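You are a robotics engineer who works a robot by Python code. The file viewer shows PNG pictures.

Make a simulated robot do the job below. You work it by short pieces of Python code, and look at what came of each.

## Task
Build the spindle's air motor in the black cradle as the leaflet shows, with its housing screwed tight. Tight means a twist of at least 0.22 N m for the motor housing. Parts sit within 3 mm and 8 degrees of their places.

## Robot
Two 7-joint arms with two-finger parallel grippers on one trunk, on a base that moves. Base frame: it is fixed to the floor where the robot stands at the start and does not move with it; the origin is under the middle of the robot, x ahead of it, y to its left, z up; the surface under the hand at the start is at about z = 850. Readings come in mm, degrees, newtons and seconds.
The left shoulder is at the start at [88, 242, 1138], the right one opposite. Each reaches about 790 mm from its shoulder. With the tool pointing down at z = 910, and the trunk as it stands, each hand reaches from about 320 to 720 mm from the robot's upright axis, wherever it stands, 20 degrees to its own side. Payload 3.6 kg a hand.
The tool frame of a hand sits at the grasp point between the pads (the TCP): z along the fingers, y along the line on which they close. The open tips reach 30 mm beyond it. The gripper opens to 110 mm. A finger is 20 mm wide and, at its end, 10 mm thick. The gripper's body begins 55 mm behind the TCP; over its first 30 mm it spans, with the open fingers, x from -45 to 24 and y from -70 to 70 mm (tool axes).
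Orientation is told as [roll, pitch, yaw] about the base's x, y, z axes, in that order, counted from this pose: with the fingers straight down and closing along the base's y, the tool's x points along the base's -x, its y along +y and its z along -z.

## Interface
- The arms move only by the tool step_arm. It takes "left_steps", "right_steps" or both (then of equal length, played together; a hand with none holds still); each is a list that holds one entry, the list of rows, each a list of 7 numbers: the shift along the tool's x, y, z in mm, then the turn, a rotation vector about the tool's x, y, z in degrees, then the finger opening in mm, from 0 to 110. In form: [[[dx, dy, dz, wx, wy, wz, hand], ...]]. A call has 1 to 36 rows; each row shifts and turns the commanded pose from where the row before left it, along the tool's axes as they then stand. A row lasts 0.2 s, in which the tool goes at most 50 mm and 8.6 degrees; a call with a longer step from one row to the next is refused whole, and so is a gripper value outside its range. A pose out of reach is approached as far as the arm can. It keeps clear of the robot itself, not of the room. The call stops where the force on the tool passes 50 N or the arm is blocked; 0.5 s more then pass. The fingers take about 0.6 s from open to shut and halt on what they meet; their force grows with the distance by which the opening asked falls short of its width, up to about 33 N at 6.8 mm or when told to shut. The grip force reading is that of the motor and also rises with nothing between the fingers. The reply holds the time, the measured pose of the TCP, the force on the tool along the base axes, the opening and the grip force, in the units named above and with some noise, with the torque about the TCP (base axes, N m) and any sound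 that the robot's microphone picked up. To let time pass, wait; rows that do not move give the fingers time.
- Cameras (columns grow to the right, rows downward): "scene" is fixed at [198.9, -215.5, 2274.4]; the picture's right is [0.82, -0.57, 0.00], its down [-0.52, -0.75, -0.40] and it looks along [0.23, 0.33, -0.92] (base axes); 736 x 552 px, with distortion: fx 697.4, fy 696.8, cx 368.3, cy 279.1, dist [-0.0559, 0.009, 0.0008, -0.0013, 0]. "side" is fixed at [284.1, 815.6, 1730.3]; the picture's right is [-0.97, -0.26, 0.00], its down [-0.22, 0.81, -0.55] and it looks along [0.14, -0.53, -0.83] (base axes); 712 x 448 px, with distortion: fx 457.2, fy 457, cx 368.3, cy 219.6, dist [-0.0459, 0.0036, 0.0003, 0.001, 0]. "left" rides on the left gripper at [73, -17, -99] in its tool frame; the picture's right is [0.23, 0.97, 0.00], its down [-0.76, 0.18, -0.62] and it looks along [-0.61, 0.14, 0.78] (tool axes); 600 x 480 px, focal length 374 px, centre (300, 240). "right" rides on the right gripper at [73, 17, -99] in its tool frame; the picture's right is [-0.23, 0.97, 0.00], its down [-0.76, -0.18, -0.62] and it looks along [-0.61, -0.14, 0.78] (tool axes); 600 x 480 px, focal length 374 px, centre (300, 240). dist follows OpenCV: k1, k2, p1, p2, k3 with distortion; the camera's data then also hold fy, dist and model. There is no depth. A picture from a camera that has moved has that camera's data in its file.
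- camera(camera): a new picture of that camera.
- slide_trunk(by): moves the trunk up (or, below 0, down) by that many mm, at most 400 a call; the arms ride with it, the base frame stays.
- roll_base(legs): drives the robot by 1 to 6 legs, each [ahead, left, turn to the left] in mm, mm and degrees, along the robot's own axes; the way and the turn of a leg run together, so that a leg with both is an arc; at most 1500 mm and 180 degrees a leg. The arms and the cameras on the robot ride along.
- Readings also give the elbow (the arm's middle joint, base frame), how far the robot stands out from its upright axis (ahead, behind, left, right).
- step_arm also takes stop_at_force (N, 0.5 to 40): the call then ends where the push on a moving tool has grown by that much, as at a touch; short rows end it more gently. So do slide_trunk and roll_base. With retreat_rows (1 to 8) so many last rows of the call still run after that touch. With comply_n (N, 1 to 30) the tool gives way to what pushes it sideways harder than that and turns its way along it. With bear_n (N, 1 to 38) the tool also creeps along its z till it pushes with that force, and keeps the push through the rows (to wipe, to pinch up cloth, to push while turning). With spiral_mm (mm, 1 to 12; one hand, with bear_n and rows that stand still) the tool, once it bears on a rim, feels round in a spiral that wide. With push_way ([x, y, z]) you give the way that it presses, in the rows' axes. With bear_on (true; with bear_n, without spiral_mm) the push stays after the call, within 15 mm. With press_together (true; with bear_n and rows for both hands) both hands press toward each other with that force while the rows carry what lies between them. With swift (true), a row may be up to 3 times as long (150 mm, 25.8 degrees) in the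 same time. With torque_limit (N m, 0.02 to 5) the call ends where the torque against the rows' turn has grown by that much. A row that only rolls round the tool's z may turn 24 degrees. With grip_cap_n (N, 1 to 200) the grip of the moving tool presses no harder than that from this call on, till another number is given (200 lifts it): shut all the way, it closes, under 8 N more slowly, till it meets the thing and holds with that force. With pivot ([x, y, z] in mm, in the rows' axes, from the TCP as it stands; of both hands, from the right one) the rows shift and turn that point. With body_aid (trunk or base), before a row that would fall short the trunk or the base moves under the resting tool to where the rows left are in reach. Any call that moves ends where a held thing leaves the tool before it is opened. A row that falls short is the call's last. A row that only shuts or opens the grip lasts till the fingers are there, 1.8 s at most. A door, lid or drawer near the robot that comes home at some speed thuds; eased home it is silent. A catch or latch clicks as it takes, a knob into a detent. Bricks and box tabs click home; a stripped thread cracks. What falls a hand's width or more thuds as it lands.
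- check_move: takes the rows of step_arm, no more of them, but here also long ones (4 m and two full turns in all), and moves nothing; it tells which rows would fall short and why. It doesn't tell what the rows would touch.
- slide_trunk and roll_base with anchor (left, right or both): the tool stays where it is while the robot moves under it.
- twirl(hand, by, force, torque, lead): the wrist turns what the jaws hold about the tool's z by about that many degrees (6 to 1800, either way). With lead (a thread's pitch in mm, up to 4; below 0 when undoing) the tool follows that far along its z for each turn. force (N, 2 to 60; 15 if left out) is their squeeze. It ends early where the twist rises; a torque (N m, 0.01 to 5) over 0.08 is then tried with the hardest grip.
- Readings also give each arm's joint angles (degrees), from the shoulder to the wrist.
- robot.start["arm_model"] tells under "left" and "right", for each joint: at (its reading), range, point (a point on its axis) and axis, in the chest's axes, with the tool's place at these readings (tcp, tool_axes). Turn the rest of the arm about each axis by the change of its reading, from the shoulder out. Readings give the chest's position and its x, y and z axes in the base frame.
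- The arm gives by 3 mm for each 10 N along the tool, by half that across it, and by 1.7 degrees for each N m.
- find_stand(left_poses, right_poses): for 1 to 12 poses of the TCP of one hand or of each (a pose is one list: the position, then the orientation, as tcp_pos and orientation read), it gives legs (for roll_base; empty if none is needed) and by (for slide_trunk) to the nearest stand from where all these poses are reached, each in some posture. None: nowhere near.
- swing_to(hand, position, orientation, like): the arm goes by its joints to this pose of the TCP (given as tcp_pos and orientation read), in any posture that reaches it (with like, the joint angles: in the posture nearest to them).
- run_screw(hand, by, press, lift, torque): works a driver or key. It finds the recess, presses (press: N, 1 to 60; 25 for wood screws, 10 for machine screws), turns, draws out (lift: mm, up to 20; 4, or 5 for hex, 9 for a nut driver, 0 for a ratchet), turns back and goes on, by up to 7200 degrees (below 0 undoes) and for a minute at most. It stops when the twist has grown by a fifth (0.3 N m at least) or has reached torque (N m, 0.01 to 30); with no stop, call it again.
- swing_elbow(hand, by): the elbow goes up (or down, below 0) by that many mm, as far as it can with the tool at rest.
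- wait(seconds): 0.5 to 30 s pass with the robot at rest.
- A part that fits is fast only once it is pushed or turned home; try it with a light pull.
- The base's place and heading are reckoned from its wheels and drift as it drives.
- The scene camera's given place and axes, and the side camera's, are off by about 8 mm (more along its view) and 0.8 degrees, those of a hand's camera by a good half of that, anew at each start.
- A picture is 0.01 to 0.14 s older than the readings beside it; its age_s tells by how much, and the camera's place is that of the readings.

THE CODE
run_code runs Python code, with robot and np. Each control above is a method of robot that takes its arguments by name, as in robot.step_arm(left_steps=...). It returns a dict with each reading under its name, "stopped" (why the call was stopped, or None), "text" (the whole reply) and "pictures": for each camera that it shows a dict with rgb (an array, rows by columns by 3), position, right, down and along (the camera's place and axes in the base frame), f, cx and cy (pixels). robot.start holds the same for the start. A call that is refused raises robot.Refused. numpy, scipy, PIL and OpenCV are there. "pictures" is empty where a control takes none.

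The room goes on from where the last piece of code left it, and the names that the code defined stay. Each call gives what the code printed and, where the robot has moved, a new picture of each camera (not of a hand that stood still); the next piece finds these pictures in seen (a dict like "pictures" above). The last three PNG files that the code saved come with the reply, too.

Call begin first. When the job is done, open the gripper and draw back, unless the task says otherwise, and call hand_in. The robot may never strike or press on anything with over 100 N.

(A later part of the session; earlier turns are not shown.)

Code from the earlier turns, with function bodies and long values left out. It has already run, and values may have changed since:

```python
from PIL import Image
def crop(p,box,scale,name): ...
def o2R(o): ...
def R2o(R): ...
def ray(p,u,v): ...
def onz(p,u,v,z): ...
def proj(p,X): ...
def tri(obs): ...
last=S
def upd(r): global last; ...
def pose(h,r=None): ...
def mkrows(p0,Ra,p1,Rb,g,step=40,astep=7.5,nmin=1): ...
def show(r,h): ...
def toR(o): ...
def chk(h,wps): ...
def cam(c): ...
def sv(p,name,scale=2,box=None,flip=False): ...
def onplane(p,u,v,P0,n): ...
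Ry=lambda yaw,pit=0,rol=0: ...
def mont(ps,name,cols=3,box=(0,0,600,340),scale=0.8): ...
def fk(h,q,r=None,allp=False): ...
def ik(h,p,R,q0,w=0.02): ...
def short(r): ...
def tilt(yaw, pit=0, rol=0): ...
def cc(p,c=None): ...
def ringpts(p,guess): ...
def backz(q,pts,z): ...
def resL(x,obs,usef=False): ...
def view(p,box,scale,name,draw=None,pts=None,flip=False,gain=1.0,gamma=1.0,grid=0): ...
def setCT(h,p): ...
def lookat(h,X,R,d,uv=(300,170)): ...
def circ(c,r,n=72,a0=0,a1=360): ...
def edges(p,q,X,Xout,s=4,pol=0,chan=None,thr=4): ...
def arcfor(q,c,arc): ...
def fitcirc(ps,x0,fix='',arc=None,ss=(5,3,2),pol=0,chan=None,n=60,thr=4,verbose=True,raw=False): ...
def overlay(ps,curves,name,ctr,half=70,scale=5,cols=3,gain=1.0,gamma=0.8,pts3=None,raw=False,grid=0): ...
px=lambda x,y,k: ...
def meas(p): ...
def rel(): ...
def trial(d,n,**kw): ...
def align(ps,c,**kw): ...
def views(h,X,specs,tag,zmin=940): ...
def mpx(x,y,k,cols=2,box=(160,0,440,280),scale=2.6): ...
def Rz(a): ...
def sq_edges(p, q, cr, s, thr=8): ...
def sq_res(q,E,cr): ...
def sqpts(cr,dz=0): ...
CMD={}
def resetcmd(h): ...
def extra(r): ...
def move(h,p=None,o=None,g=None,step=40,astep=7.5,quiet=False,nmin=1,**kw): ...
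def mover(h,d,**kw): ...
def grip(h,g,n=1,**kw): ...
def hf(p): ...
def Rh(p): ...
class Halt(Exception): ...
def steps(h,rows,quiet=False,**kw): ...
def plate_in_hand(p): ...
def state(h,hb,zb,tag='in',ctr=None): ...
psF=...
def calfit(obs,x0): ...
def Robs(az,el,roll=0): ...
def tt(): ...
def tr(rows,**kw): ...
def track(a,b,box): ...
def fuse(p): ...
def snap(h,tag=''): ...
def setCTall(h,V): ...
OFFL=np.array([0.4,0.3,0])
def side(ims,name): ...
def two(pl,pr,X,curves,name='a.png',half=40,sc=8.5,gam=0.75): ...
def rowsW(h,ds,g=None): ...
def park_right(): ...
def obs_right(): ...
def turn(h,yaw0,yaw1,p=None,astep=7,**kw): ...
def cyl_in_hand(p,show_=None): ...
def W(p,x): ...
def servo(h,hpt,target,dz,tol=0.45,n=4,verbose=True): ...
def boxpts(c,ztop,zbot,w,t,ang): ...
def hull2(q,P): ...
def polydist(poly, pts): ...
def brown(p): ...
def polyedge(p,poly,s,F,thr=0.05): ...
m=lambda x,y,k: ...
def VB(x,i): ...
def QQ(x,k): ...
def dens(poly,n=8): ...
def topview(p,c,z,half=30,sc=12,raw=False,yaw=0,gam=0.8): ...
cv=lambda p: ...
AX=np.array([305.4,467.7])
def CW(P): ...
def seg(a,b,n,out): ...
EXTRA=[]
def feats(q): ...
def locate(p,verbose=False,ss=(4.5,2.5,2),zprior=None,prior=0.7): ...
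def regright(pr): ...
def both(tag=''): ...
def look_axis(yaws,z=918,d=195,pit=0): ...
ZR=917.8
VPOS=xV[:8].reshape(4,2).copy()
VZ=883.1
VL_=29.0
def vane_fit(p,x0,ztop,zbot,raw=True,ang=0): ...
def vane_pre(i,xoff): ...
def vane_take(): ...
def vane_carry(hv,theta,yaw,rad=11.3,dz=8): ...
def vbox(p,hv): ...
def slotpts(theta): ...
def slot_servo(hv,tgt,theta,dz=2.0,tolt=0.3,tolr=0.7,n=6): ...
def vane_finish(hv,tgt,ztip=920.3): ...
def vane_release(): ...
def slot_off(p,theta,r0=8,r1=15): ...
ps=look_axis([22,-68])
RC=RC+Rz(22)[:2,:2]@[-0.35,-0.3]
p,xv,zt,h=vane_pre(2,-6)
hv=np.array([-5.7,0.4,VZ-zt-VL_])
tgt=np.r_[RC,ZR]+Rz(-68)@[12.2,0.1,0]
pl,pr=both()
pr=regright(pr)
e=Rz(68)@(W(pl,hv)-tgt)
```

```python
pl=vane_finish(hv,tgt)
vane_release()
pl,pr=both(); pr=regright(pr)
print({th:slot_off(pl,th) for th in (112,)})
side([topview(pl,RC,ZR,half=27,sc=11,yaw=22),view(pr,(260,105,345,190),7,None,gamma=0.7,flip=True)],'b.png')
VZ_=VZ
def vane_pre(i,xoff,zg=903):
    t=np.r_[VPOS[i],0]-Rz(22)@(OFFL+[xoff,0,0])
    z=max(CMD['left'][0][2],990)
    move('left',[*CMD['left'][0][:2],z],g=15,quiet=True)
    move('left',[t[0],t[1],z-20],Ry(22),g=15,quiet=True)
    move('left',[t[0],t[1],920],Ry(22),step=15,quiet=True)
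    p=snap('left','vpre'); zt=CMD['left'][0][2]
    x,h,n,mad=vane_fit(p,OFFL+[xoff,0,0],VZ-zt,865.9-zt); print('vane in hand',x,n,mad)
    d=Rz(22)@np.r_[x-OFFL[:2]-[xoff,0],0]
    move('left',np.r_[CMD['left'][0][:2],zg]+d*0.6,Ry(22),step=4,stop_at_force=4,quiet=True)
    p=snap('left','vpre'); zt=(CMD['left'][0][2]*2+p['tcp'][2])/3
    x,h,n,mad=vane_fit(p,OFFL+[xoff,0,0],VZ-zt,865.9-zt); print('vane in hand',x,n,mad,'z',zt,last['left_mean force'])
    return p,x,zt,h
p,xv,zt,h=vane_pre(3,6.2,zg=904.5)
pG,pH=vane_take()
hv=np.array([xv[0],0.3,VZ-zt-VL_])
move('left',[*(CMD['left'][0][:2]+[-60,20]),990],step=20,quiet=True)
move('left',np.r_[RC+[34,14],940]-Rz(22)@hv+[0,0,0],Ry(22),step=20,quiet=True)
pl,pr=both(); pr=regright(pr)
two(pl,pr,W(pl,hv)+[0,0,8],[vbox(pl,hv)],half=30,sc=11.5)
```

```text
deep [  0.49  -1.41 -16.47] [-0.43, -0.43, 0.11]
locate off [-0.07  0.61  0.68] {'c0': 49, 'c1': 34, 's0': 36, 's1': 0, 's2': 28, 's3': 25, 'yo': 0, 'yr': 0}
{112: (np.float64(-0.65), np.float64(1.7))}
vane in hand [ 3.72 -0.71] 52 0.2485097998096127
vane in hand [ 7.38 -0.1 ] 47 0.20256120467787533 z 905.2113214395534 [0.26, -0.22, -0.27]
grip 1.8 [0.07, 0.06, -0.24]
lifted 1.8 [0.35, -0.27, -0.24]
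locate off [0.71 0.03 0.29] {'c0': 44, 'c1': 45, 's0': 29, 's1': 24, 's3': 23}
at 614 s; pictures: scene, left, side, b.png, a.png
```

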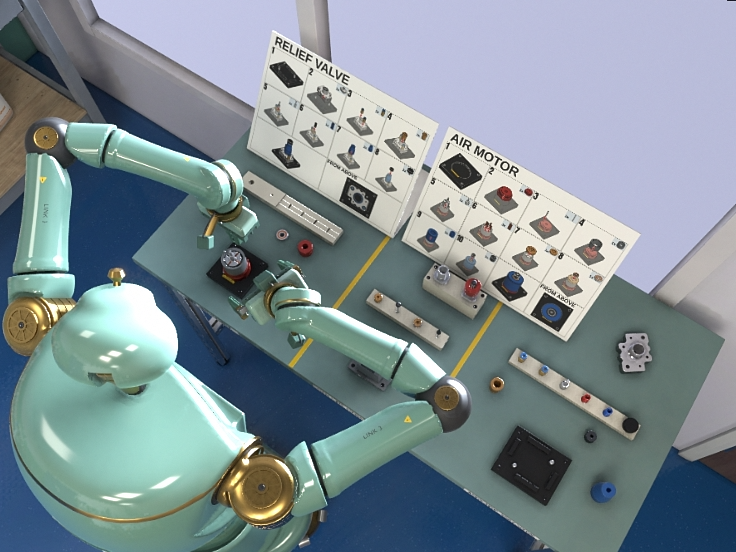

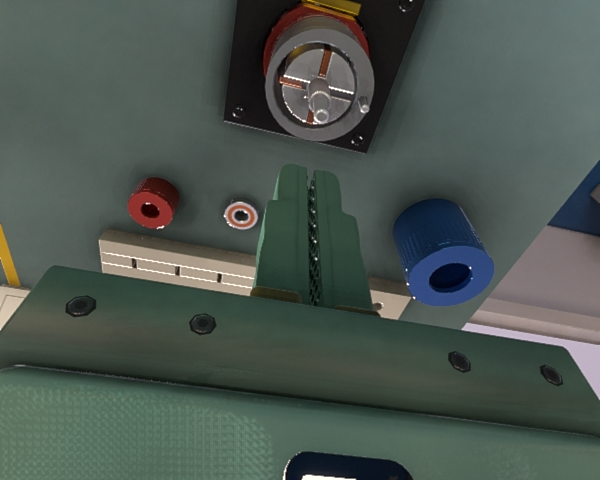

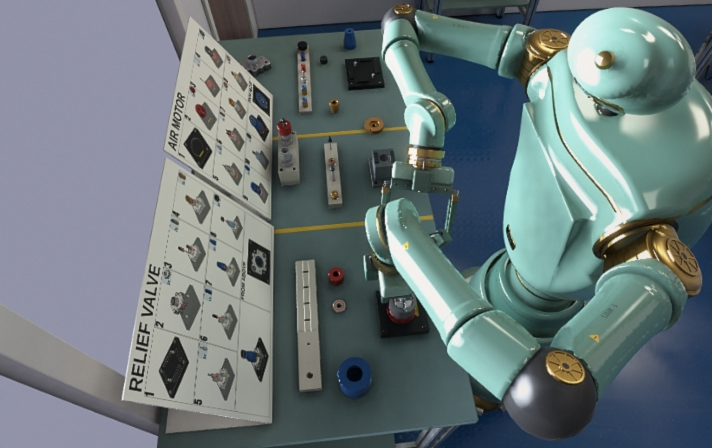

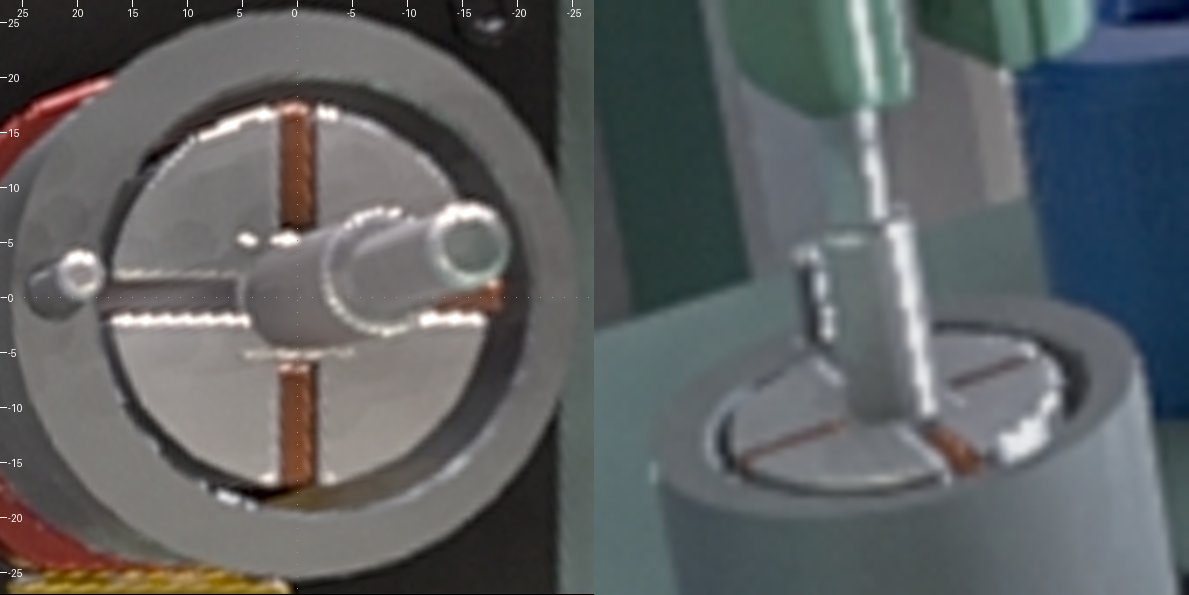

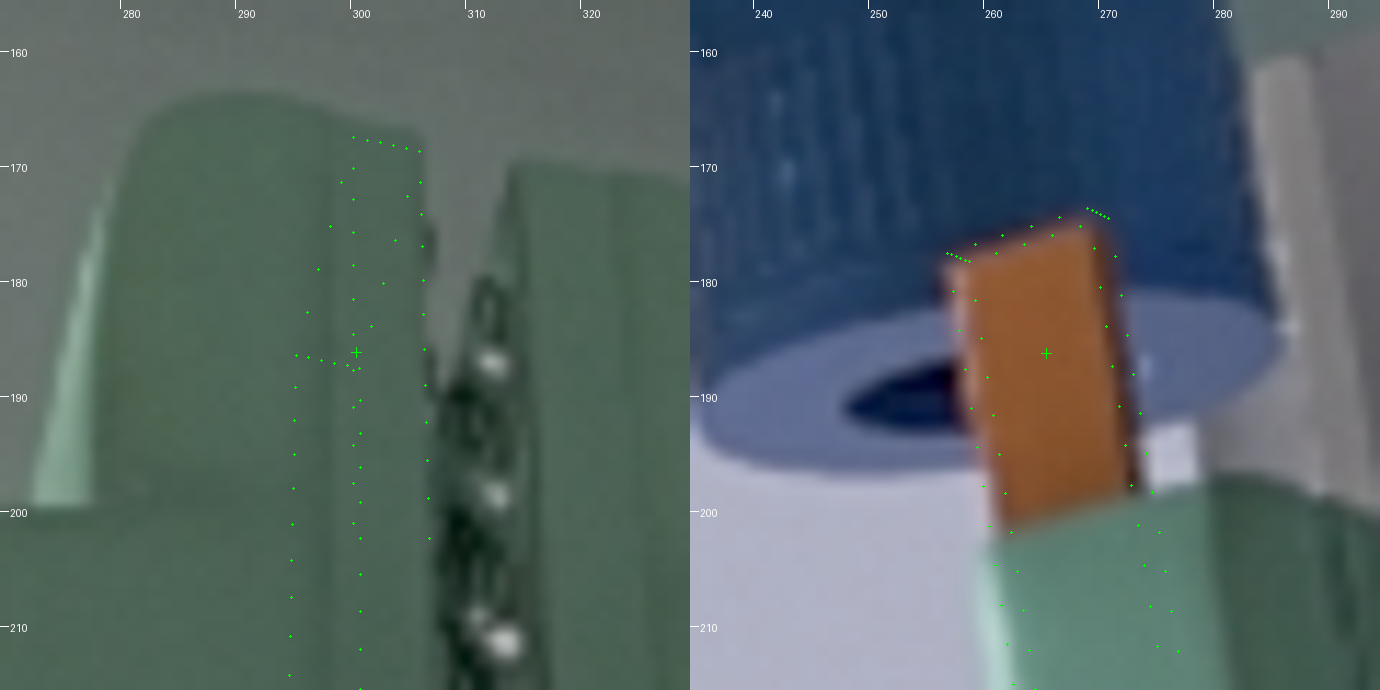

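```python
hv=np.array([7.5,0.35,VZ-zt-VL_+0.3]); tgt=np.r_[RC,ZR]+Rz(112)@[11.45,-0.05,0]
t=tgt-Rz(-68)@hv
move('left',[*CMD['left'][0][:2],962-hv[2]],quiet=True,step=10)
move('left',[t[0],t[1],962-hv[2]],Ry(-68),quiet=True,step=10)
move('left',t+[0,0,22],Ry(-68),step=5,quiet=True,stop_at_force=4)
pl=locate(snap('left')); print(slot_off(pl,112,7,13),R2o(pl['R']))
im1=topview(pl,RC,ZR,half=27,sc=11,yaw=22)
pl,e=slot_servo(hv,tgt,112,tolr=0.35,tolt=0.35,n=8)
r=steps('left',rowsW('left',[(0,0,-1)]*7),stop_at_force=3)
pl,pr=both(); pr=regright(pr); e=Rz(-112)@(W(pl,hv)-tgt); print(e,last['left_mean force'])
im1.save('b.png')
two(pl,pr,tgt+[0,0,5],[vbox(pl,hv),np.concatenate([slotpts(22+90*k) for k in range(4)])],half=45,sc=7.8)
```

```text
(np.float64(-0.05), np.float64(2.5)) [ -0.2  -0.1 -67.9]
  radial 0.91 tang -0.24 z 21.05 [-0.18, 0.1, -0.14]
  radial -0.58 tang 0.51 z 0.63 [0.11, 0.78, 0.09]
  radial 0.18 tang 0.74 z 0.72 [0.01, -0.03, -0.32]
  radial 0.30 tang 0.09 z -1.20 [0.04, -0.05, -0.44]
  radial 0.05 tang 0.17 z 0.69 [0.0, -0.05, 0.21]
left t=628.7 pos [299.2 485.4 963.4] ori [ -0.2  -0.1 -67.9] F [-1.7  0.3  0.5] M [ 0.03  0.02 -0.02] w 1.8 gf 33.4 stop: None
locate off [-0.39 -0.31  0.3 ] {'c0': 20, 'c1': 14, 's0': 32, 's1': 36, 's2': 36, 's3': 9, 'yo': 0, 'yr': 0}
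[ 0.13 -0.59 -4.81] [-0.68, -0.53, -0.21]
at 629 s; pictures: scene, left, side, b.png, a.png
```

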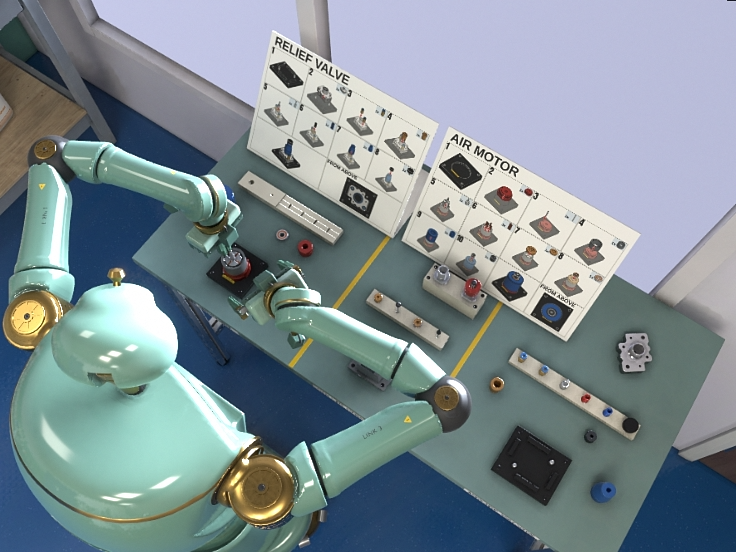

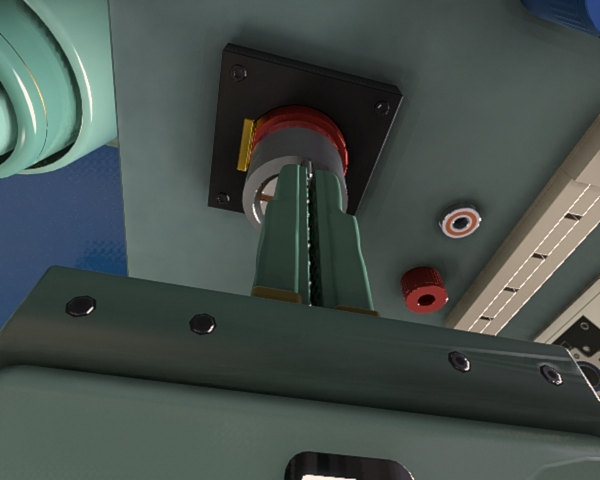

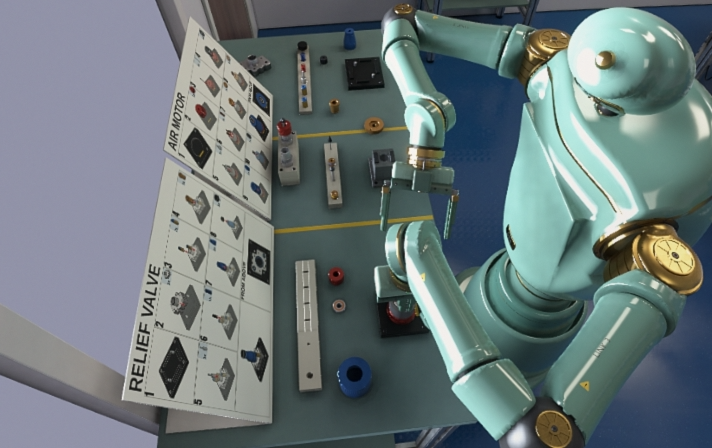

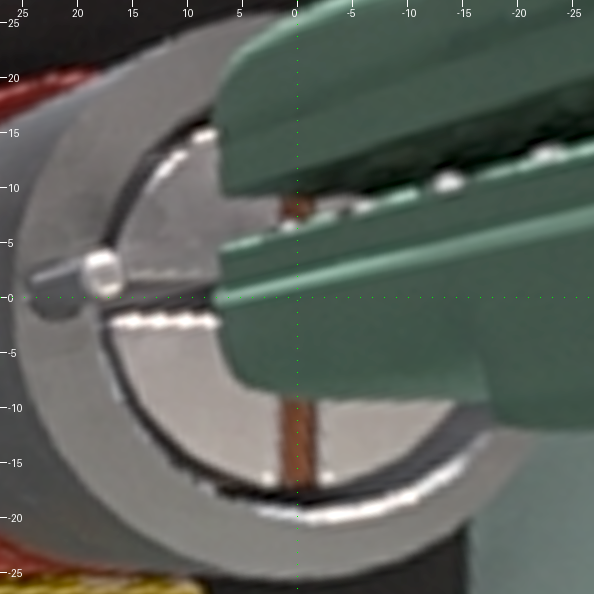

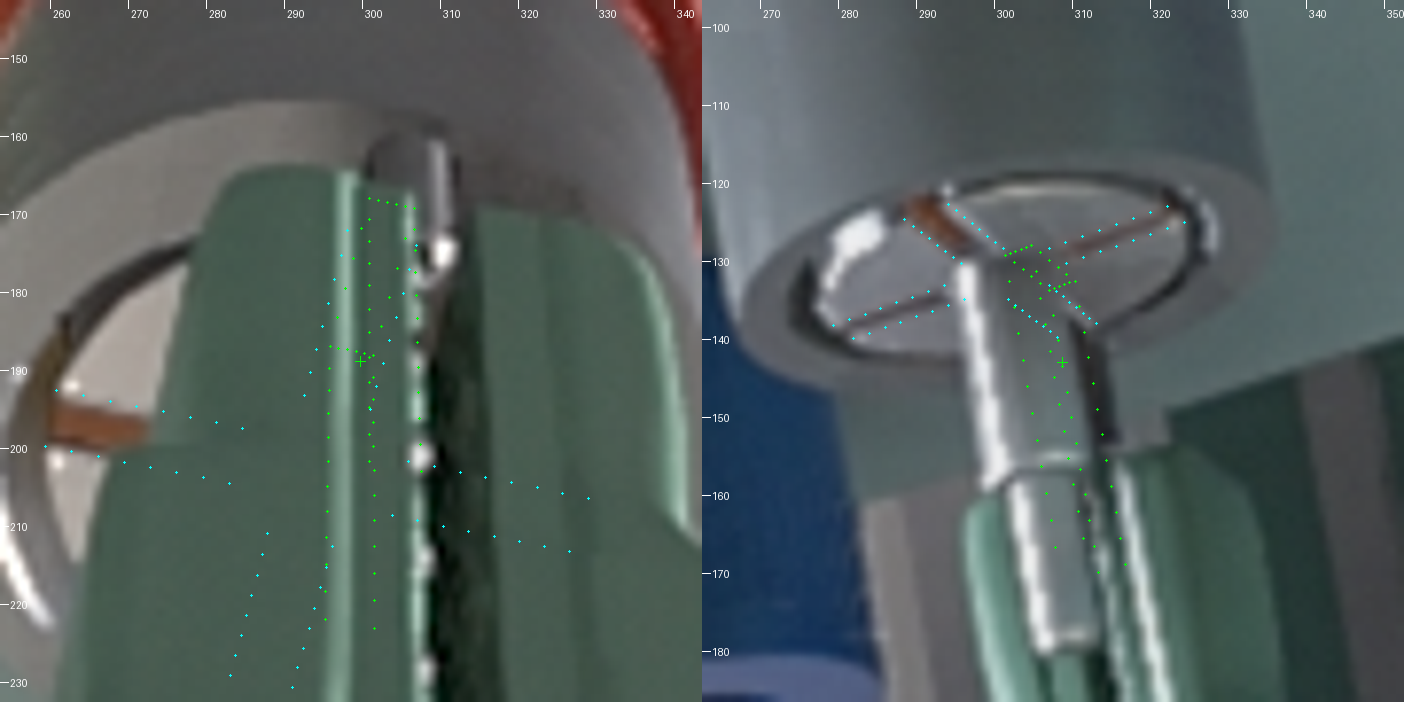

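```python
pl=vane_finish(hv,tgt,ztip=928.8)
grip('left',7,quiet=True); grip('left',7,n=4,quiet=True)
mover('left',[0,0,32],step=6,quiet=True,stop_at_force=5)
r=grip('left',60,quiet=True)
ps=look_axis([-68,22])
pr=regright(both()[1])
side([topview(p,RC,ZR,half=27,sc=9,yaw=22) for p in ps]+[view(pr,(260,105,345,190),5.7,None,gamma=0.7,flip=True)],'a.png')
```

```text
deep [ 0.38  0.32 -8.6 ] [0.58, 0.34, -0.22]
left t=640.4 pos [311.7 475.  991.5] ori [ 0.3  0.  21.6] F [ 0.3 -0.3 -0.7] M [-0.03 -0.02 -0.01] w 59.8 gf 0.1 stop: None
[127.3, 38.1, -113.6, 117.5, 132.2, -90.0, 99.6]
locate off [-0.96  0.24  1.28] {'c0': 47, 'c1': 38, 's0': 36, 's2': 33, 's3': 17, 'yo': 0, 'yr': 0}
locate off [ 0.72 -0.2   0.28] {'c0': 41, 'c1': 41, 's0': 20, 's1': 29, 's3': 28, 'yr': 0}
locate off [ 0.67 -0.21  0.24] {'c0': 39, 'c1': 40, 's0': 20, 's1': 31, 's3': 29, 'yl': 0, 'yr': 0}
at 641 s; pictures: scene, left, side, a.png
```

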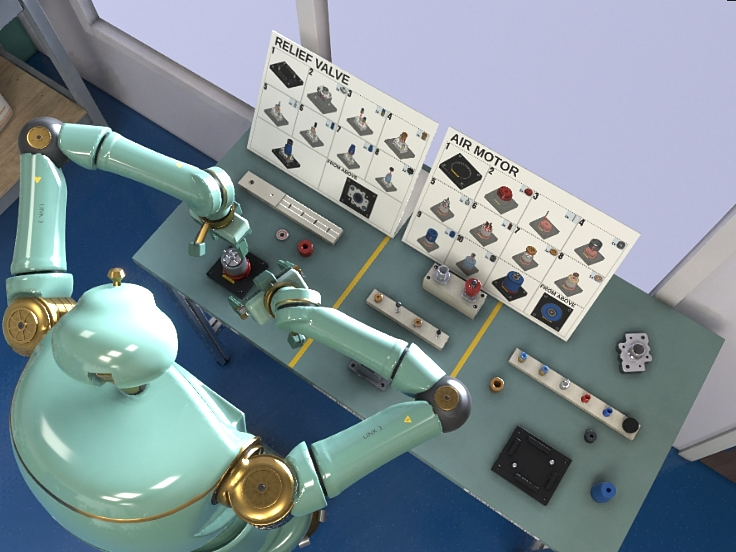

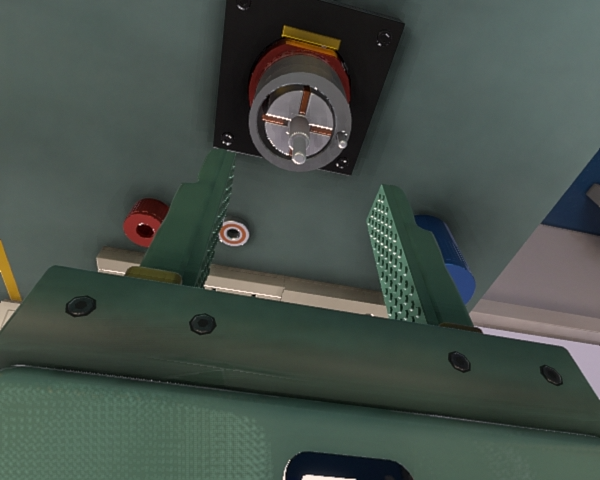

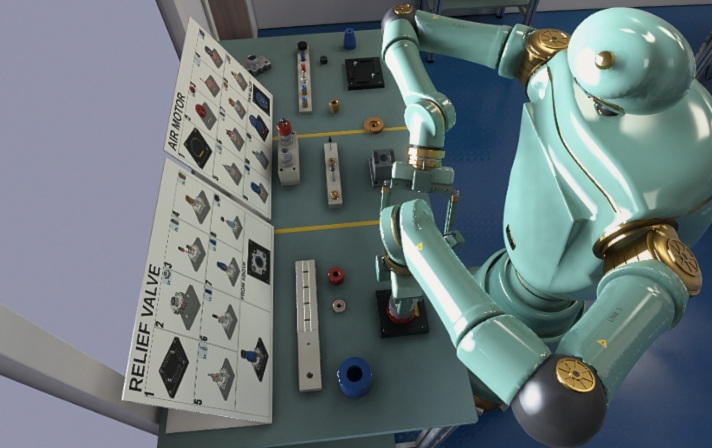

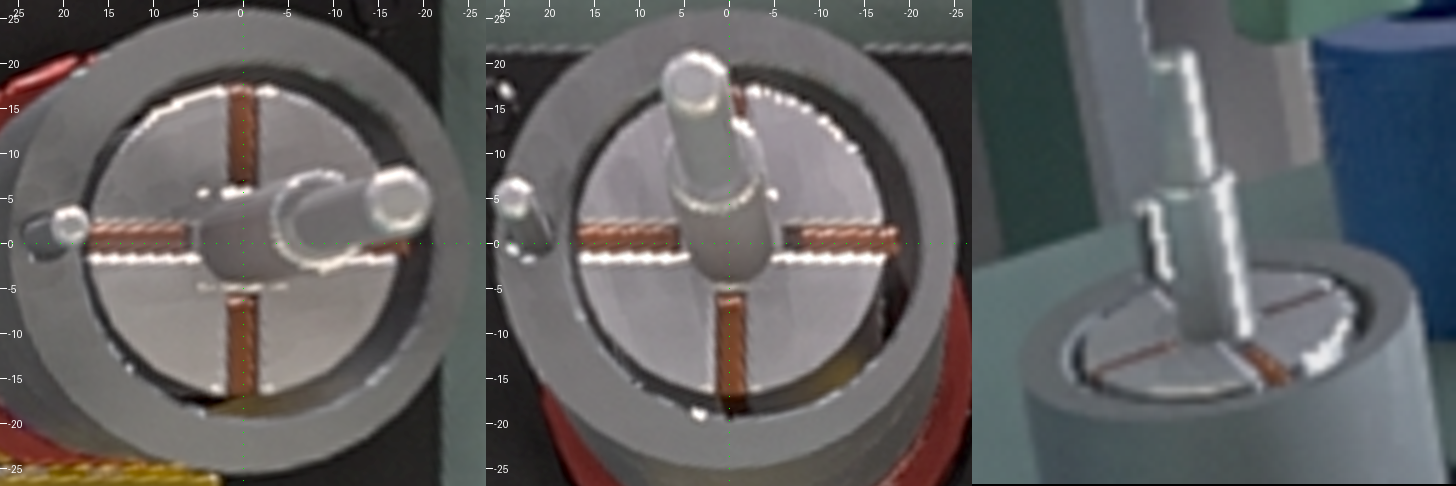

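```python
psA=ps
Q=[cc(p) for p in psA]+[cc(pr)]
def tv2w(p,k,x,y,half=27,sc=9):
    X=np.r_[RC,ZR]+Rz(22)@[(half*sc-y)/sc,(half*sc-(x-k*2*half*sc))/sc,0]; return proj(cc(p),X)[0]
PINTOP=tri([(Q[0],*tv2w(psA[0],0,68,224)),(Q[1],*tv2w(psA[1],1,514,196))]); print('pin top',PINTOP)
STOP=tri([(Q[0],*tv2w(psA[0],0,398,199)),(Q[1],*tv2w(psA[1],1,693,80))]); print('stub top',STOP,RC)
paF,fO=align(psF,[496.9,-22.7,861.8,25.7],arc=('far',85),chan=[1,0,-1],pol=-1,thr=10)
fO=fitcirc(paF,fO,ss=(2,1.5))
fP=fitcirc(paF,[*fO[:2],fO[2],12.5],ss=(3,2,1.5))
fH=fitcirc(paF,[*fO[:2],856,5.3],ss=(3,2,1.5),pol=1,arc=('near',80))
g=onz(cc(paF[1]),338,165,fO[2])
fN=fitcirc(paF,[*g,2.2],ss=(3,2,1.5),pol=1)
fB=fitcirc(paF,[*fO[:2],851,fO[3]],ss=(3,2),arc=('near',50),fix='xyr',chan=[1,0,-1],pol=-1)
fang=np.degrees(np.arctan2(fN[1]-fO[1],fN[0]-fO[0])); print(fang,np.hypot(*(fN[:2]-fO[:2])))
overlay([paF[i] for i in (0,2,8,9)],[circ(c,c[3]) for c in (fO,fP,fH,fN,fB)],'a.png',fO,half=58,scale=6,cols=2)
```

```text
pin top (array([298.42, 488.38, 926.87]), [0.17, 0.17])
stub top (array([306.01, 467.8 , 953.39]), [0.11, 0.11]) [305.46 467.56]
per view [[496.9, -22.47, 25.68], [497.19, -22.36, 25.78], [495.78, -22.97, 25.76], [496.26, -23.44, 25.86], [496.75, -22.86, 25.78], [497.44, -22.34, 25.59], [496.69, -22.36, 25.63], [496.65, -23.15, 25.71], [496.74, -22.85, 25.6], [496.98, -22.89, 25.78], [496.99, -22.53, 25.66]] mean [496.76 -22.75 861.8   25.71]
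circle [496.73 -22.77 862.1   25.46] n [59, 60, 59, 60, 58, 59, 57, 59, 59, 53, 51] mad 0.10
circle [496.95 -22.74 860.88  13.13] n [59, 60, 60, 60, 60, 60, 58, 59, 60, 58, 40] mad 0.16
circle [496.93 -22.71 856.8    5.09] n [60, 60, 60, 60, 60, 60, 60, 60, 60, 60, 60] mad 0.09
circle [499.59  -1.4  861.18   2.01] n [60, 60, 57, 60, 60, 60, 60, 60, 60, 60, 57] mad 0.16
circle [496.73 -22.77 851.15  25.46] n [59, 48, 60, 47, 58, 53, 55, 60, 58, 59, 45] mad 0.16
82.3617668064314 21.56633355550917
at 641 s; pictures: a.png
```

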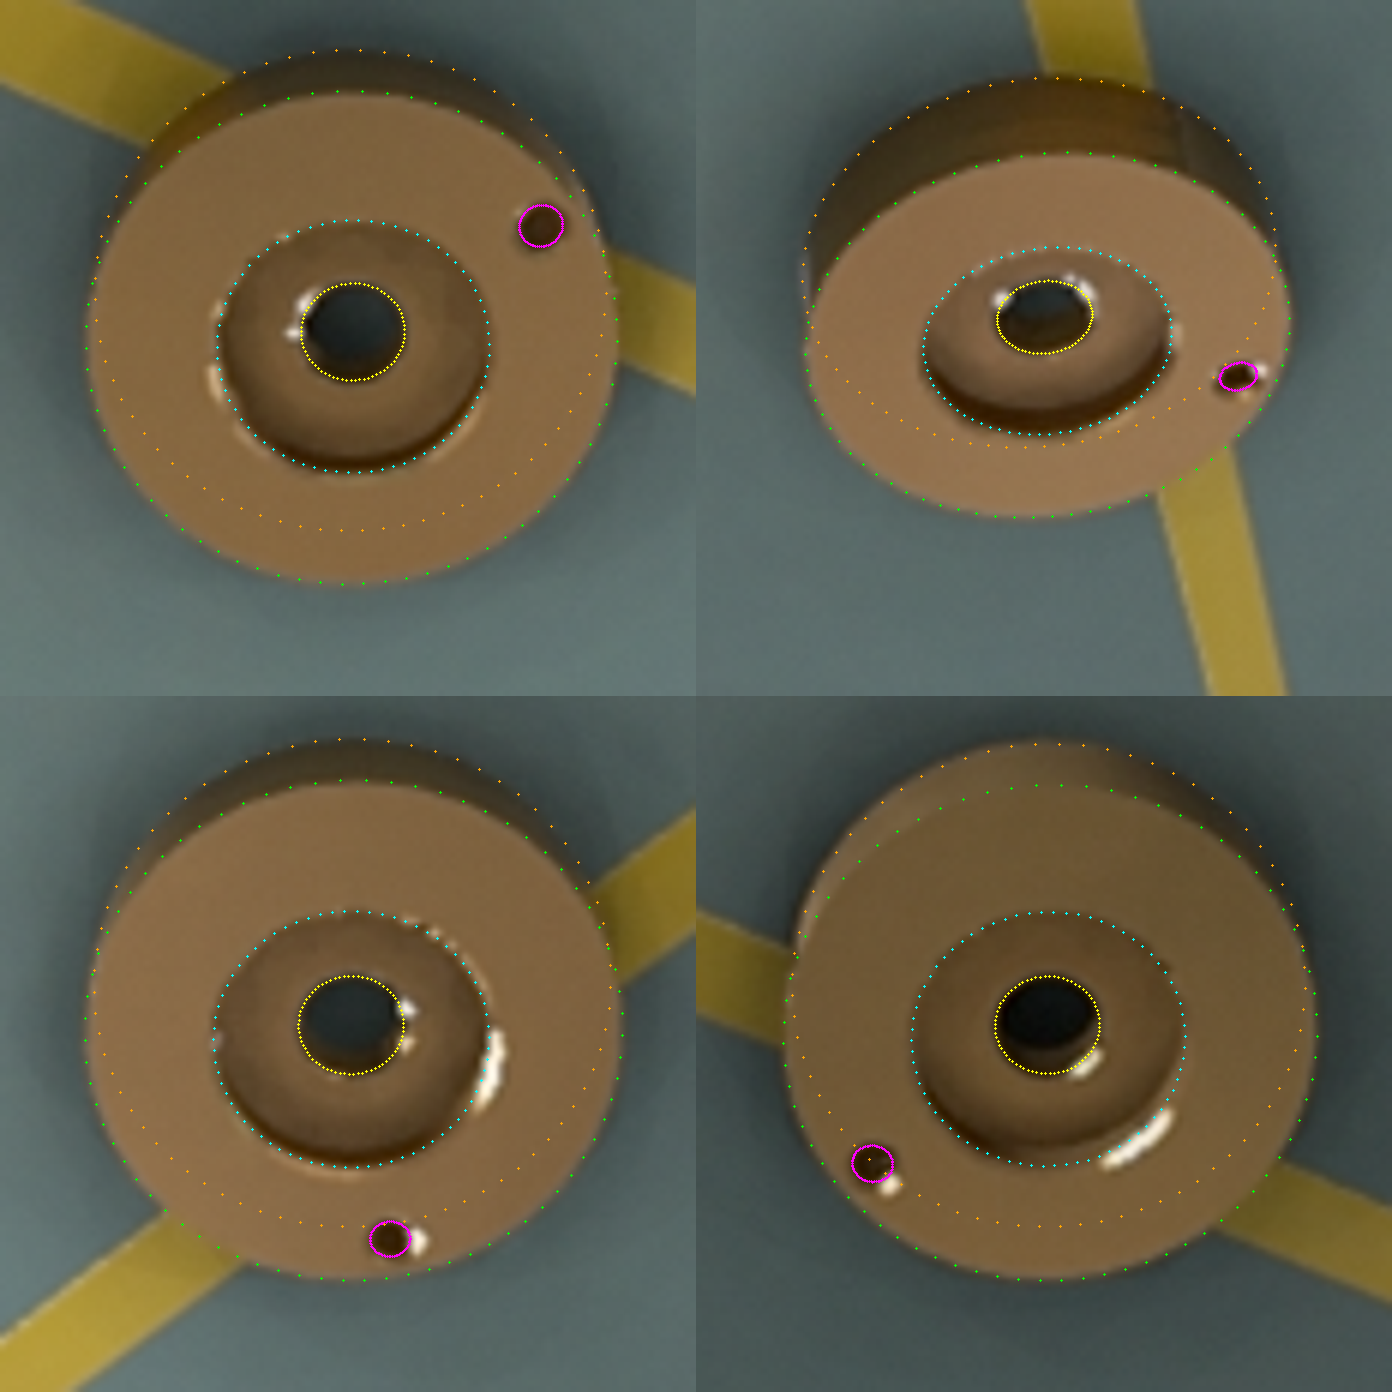

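```python
RobL=Robs(-48,45,180); tobL=lookat('left',np.r_[AX,915],RobL,290,(300,115)); print(tobL,R2o(RobL))
chk('left',[([260,560,1050],Ry(-20)),(tobL,RobL)])
park_right()
r=move('left',[270,540,1050],Ry(-20),g=110,quiet=True)
r=move('left',tobL,RobL,step=25); print(last['left_joint angles'],last['left_elbow'])
OFFR=np.array([0.8,-0.15,0])
yawG=82.4
t=np.r_[fO[:2],0]-Rz(yawG)@OFFR
r=move('right',[t[0],t[1],960],Ry(yawG),g=70,quiet=True)
r=move('right',[t[0],t[1],905],Ry(yawG),step=12); print(last['right_joint angles'],last['right_elbow'])
p=snap('right','pre'); c=fitcirc([p],fO,fix='z',ss=(4,3,2)); c2=fitcirc([p],fN,fix='z',pol=1,ss=(4,2,2)); print('in hand',Rh(p).T@(c[:3]-p['tcp']))
```

```text
[ 217.3   562.14 1017.62] [ -0. -45. -48.]
every row is in reach
left t=647.6 pos [ 218.2  562.1 1016.9] ori [  0.2 -45.  -48.4] F [ 0.  -0.2  0. ] M [-0.03  0.    0.  ] w 110.0 gf 0.1 stop: None
[109.8, 94.6, -96.4, 133.6, 134.9, -64.0, -21.5] [-156.2, 720.8, 1138.3]
right t=650.2 pos [498.  -23.6 905.1] ori [ 0.1  0.  82.4] F [-0.4 -1.4  0.2] M [-0.03  0.02  0.02] w 69.9 gf 0.0 stop: None
[102.3, 76.7, -100.4, 116.6, 116.3, -98.3, 9.4] [337.8, -262.2, 1138.2]
circle [496.43 -22.5  862.1   25.44] n [57] mad 0.05
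circle [499.34  -1.28 861.18   2.02] n [60] mad 0.06
in hand [  1.22   0.61 -43.86]
at 651 s; pictures: scene, right, left, side
```

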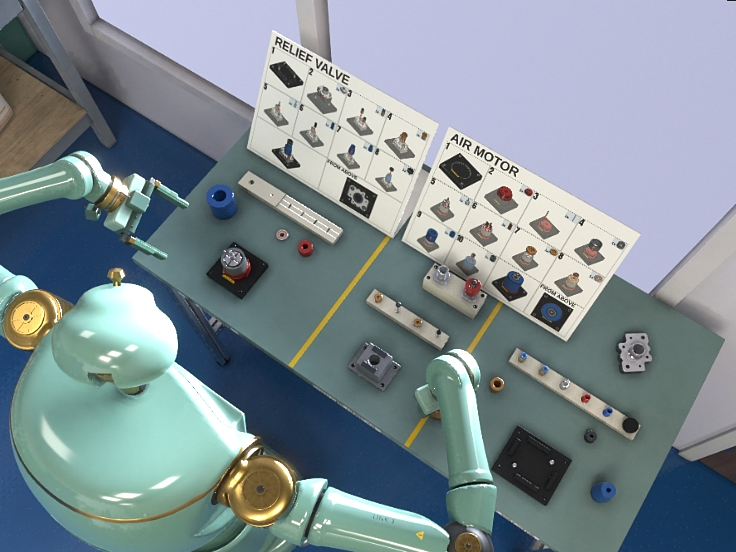

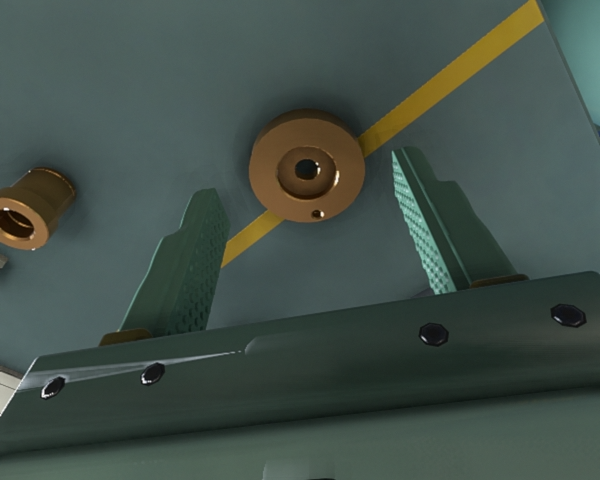

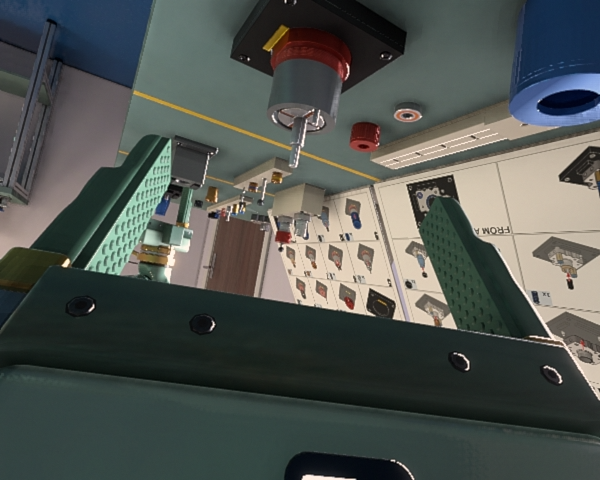

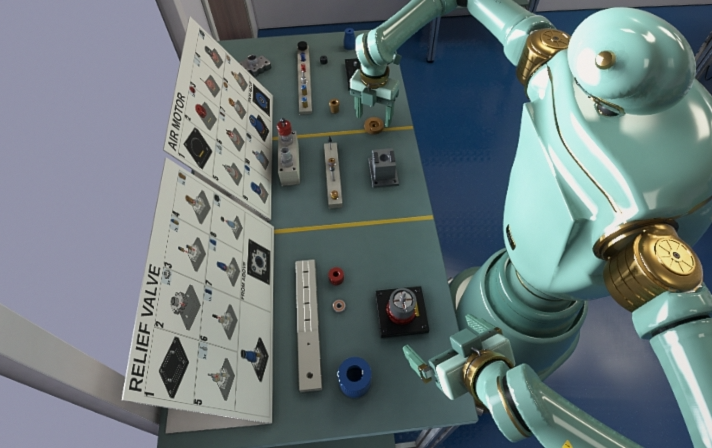

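```python
import inspect
print(pose('left'),pose('right'))
print(CMD)
print(EXTRA)
```

```text
(array([ 218.4,  562. , 1016.9]), array([[-0.47,  0.74,  0.47],
       [ 0.53,  0.67, -0.52],
       [-0.7 ,  0.  , -0.71]])) (array([498.1, -23.7, 905.6]), array([[-0.13, -0.99,  0.  ],
       [-0.99,  0.13,  0.  ],
       [ 0.  ,  0.  , -1.  ]]))
{'left': [array([ 217.45,  562.13, 1017.5 ]), array([[-0.47,  0.74,  0.47],
       [ 0.53,  0.67, -0.53],
       [-0.71,  0.  , -0.71]]), 6], 'right': [array([496.73, -23.55, 905.02]), array([[-0.13, -0.99, -0.  ],
       [-0.99,  0.13,  0.  ],
       [-0.  ,  0.  , -1.  ]]), 6]}
[(array([305.51, 467.95, 918.06,  25.81]), None), (array([306.32, 466.08, 917.97,  19.47]), None)]
at 651 s; pictures: none, as the robot has not moved
```

```python
p=snap('right')
Image.fromarray(p['rgb']).resize((1200,960),Image.BICUBIC).save('a.png')
overlay([p],[circ(fO,fO[3]),circ(fP,fP[3]),circ(fN,fN[3],16)],'b.png',fO,half=110,scale=4)
print(fO,fP,fN,t,yawG)
```

```text
[496.73 -22.77 862.1   25.46] [496.95 -22.74 860.88  13.13] [499.59  -1.4  861.18   2.01] [496.47 -23.55   0.  ] 82.4
at 651 s; pictures: scene, side, a.png, b.png
```

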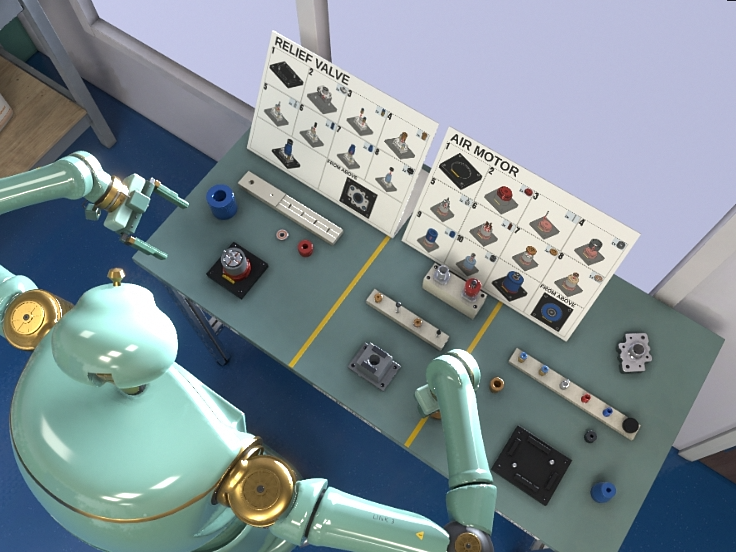

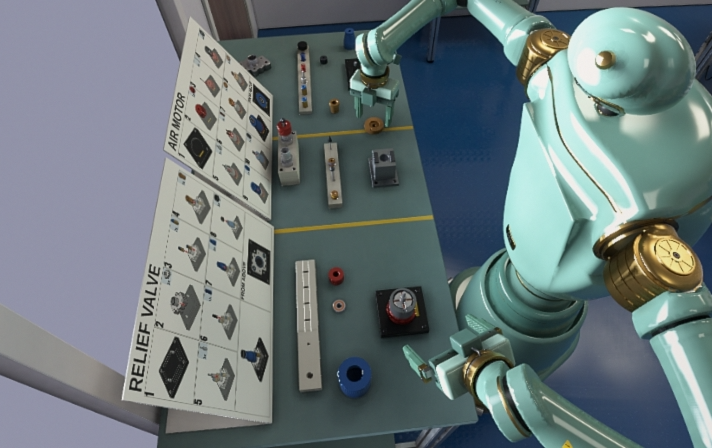

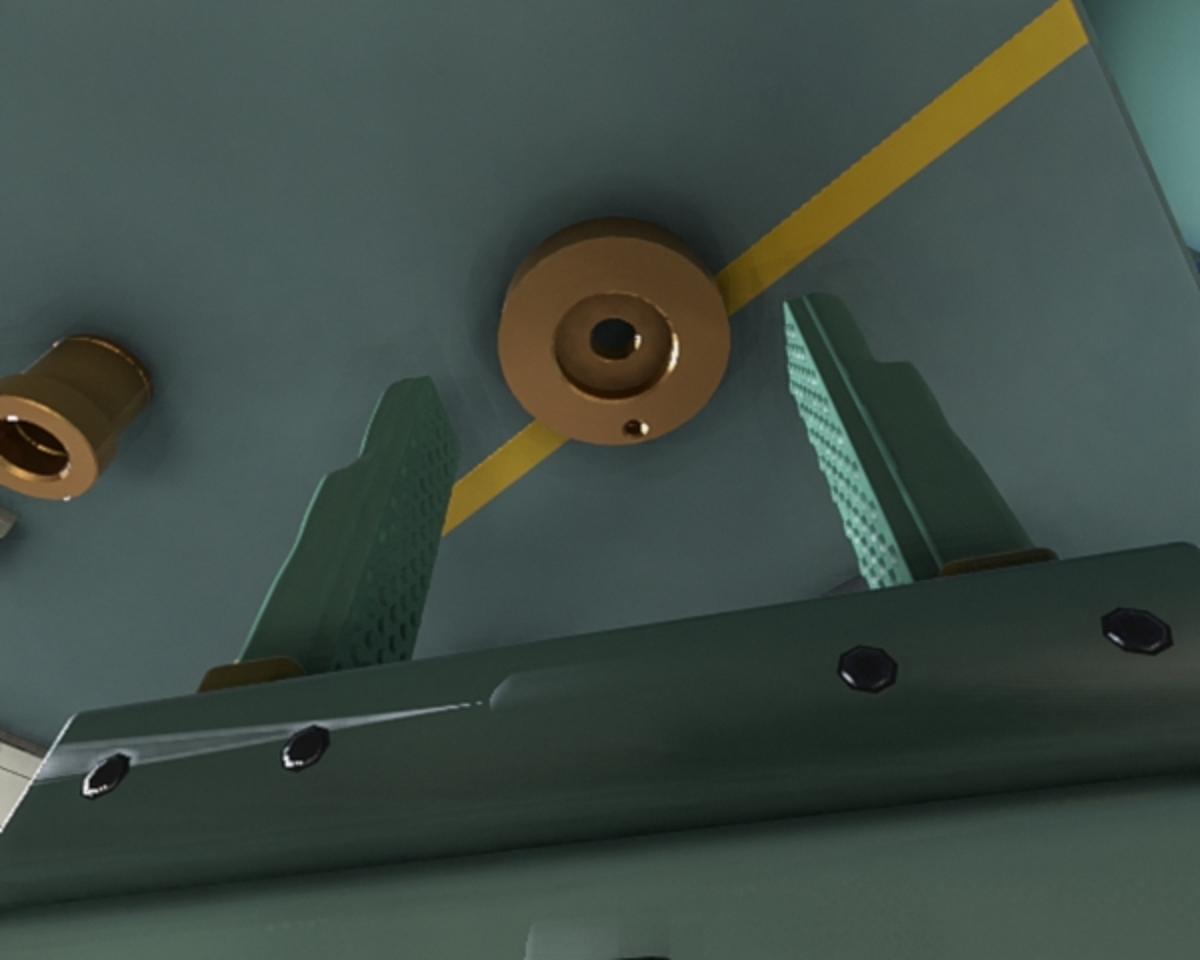

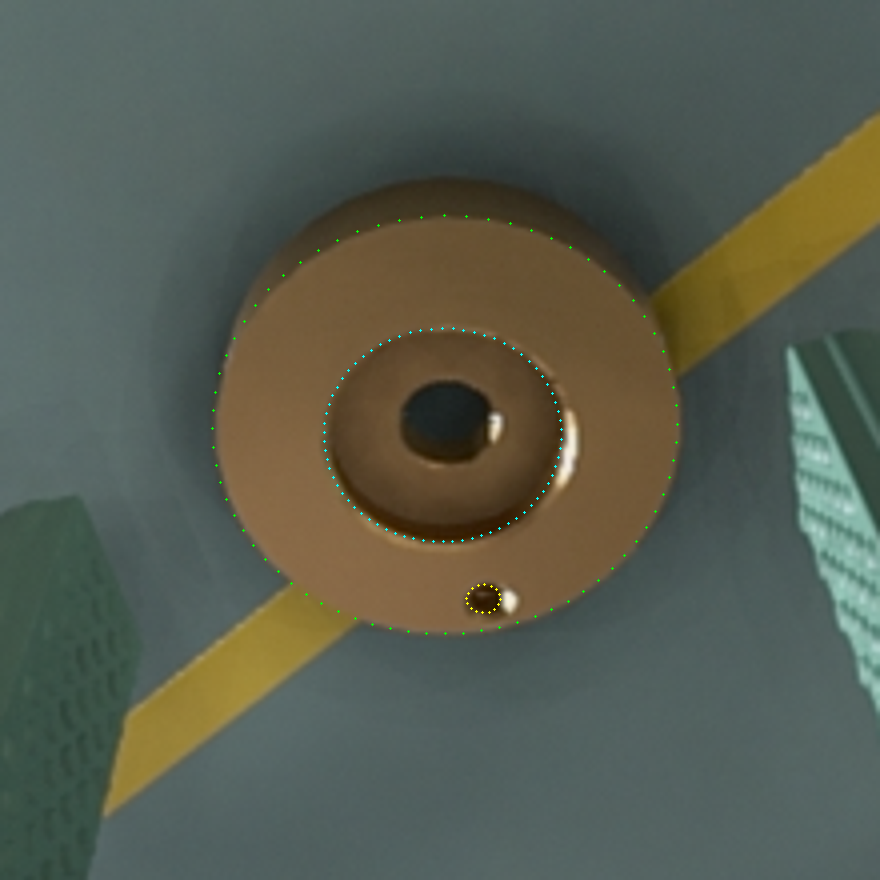

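```python
r=move('right',[CMD['right'][0][0],CMD['right'][0][1],888],step=8,stop_at_force=6)
r=move('right',[CMD['right'][0][0],CMD['right'][0][1],882.8],step=2,stop_at_force=4)
p=snap('right'); print(p['tcp'])
q=hf(p)
c=fitcirc([q],[1,0.3,862.1-p['tcp'][2],25.46],fix='r',raw=True,arc=None)
overlay([q],[circ(c,c[3])],'b.png',c,half=130,scale=3.5,raw=True)
```

```text
right t=652.3 pos [497.4 -23.6 887.2] ori [ 0.   0.1 82.4] F [ 0.2  0.2 -0.9] M [-0.04  0.03  0.05] w 69.9 gf 0.0 stop: None
right t=653.4 pos [496.4 -24.5 883.2] ori [ 0.   0.  82.3] F [ 0.2 -0.4 -0.6] M [-0.01 -0.01  0.01] w 69.9 gf 0.0 stop: None
[496.37 -24.09 882.91]
circle [  1.21   0.11 -20.99  25.46] n [60] mad 0.06
at 654 s; pictures: scene, right, side, b.png
```

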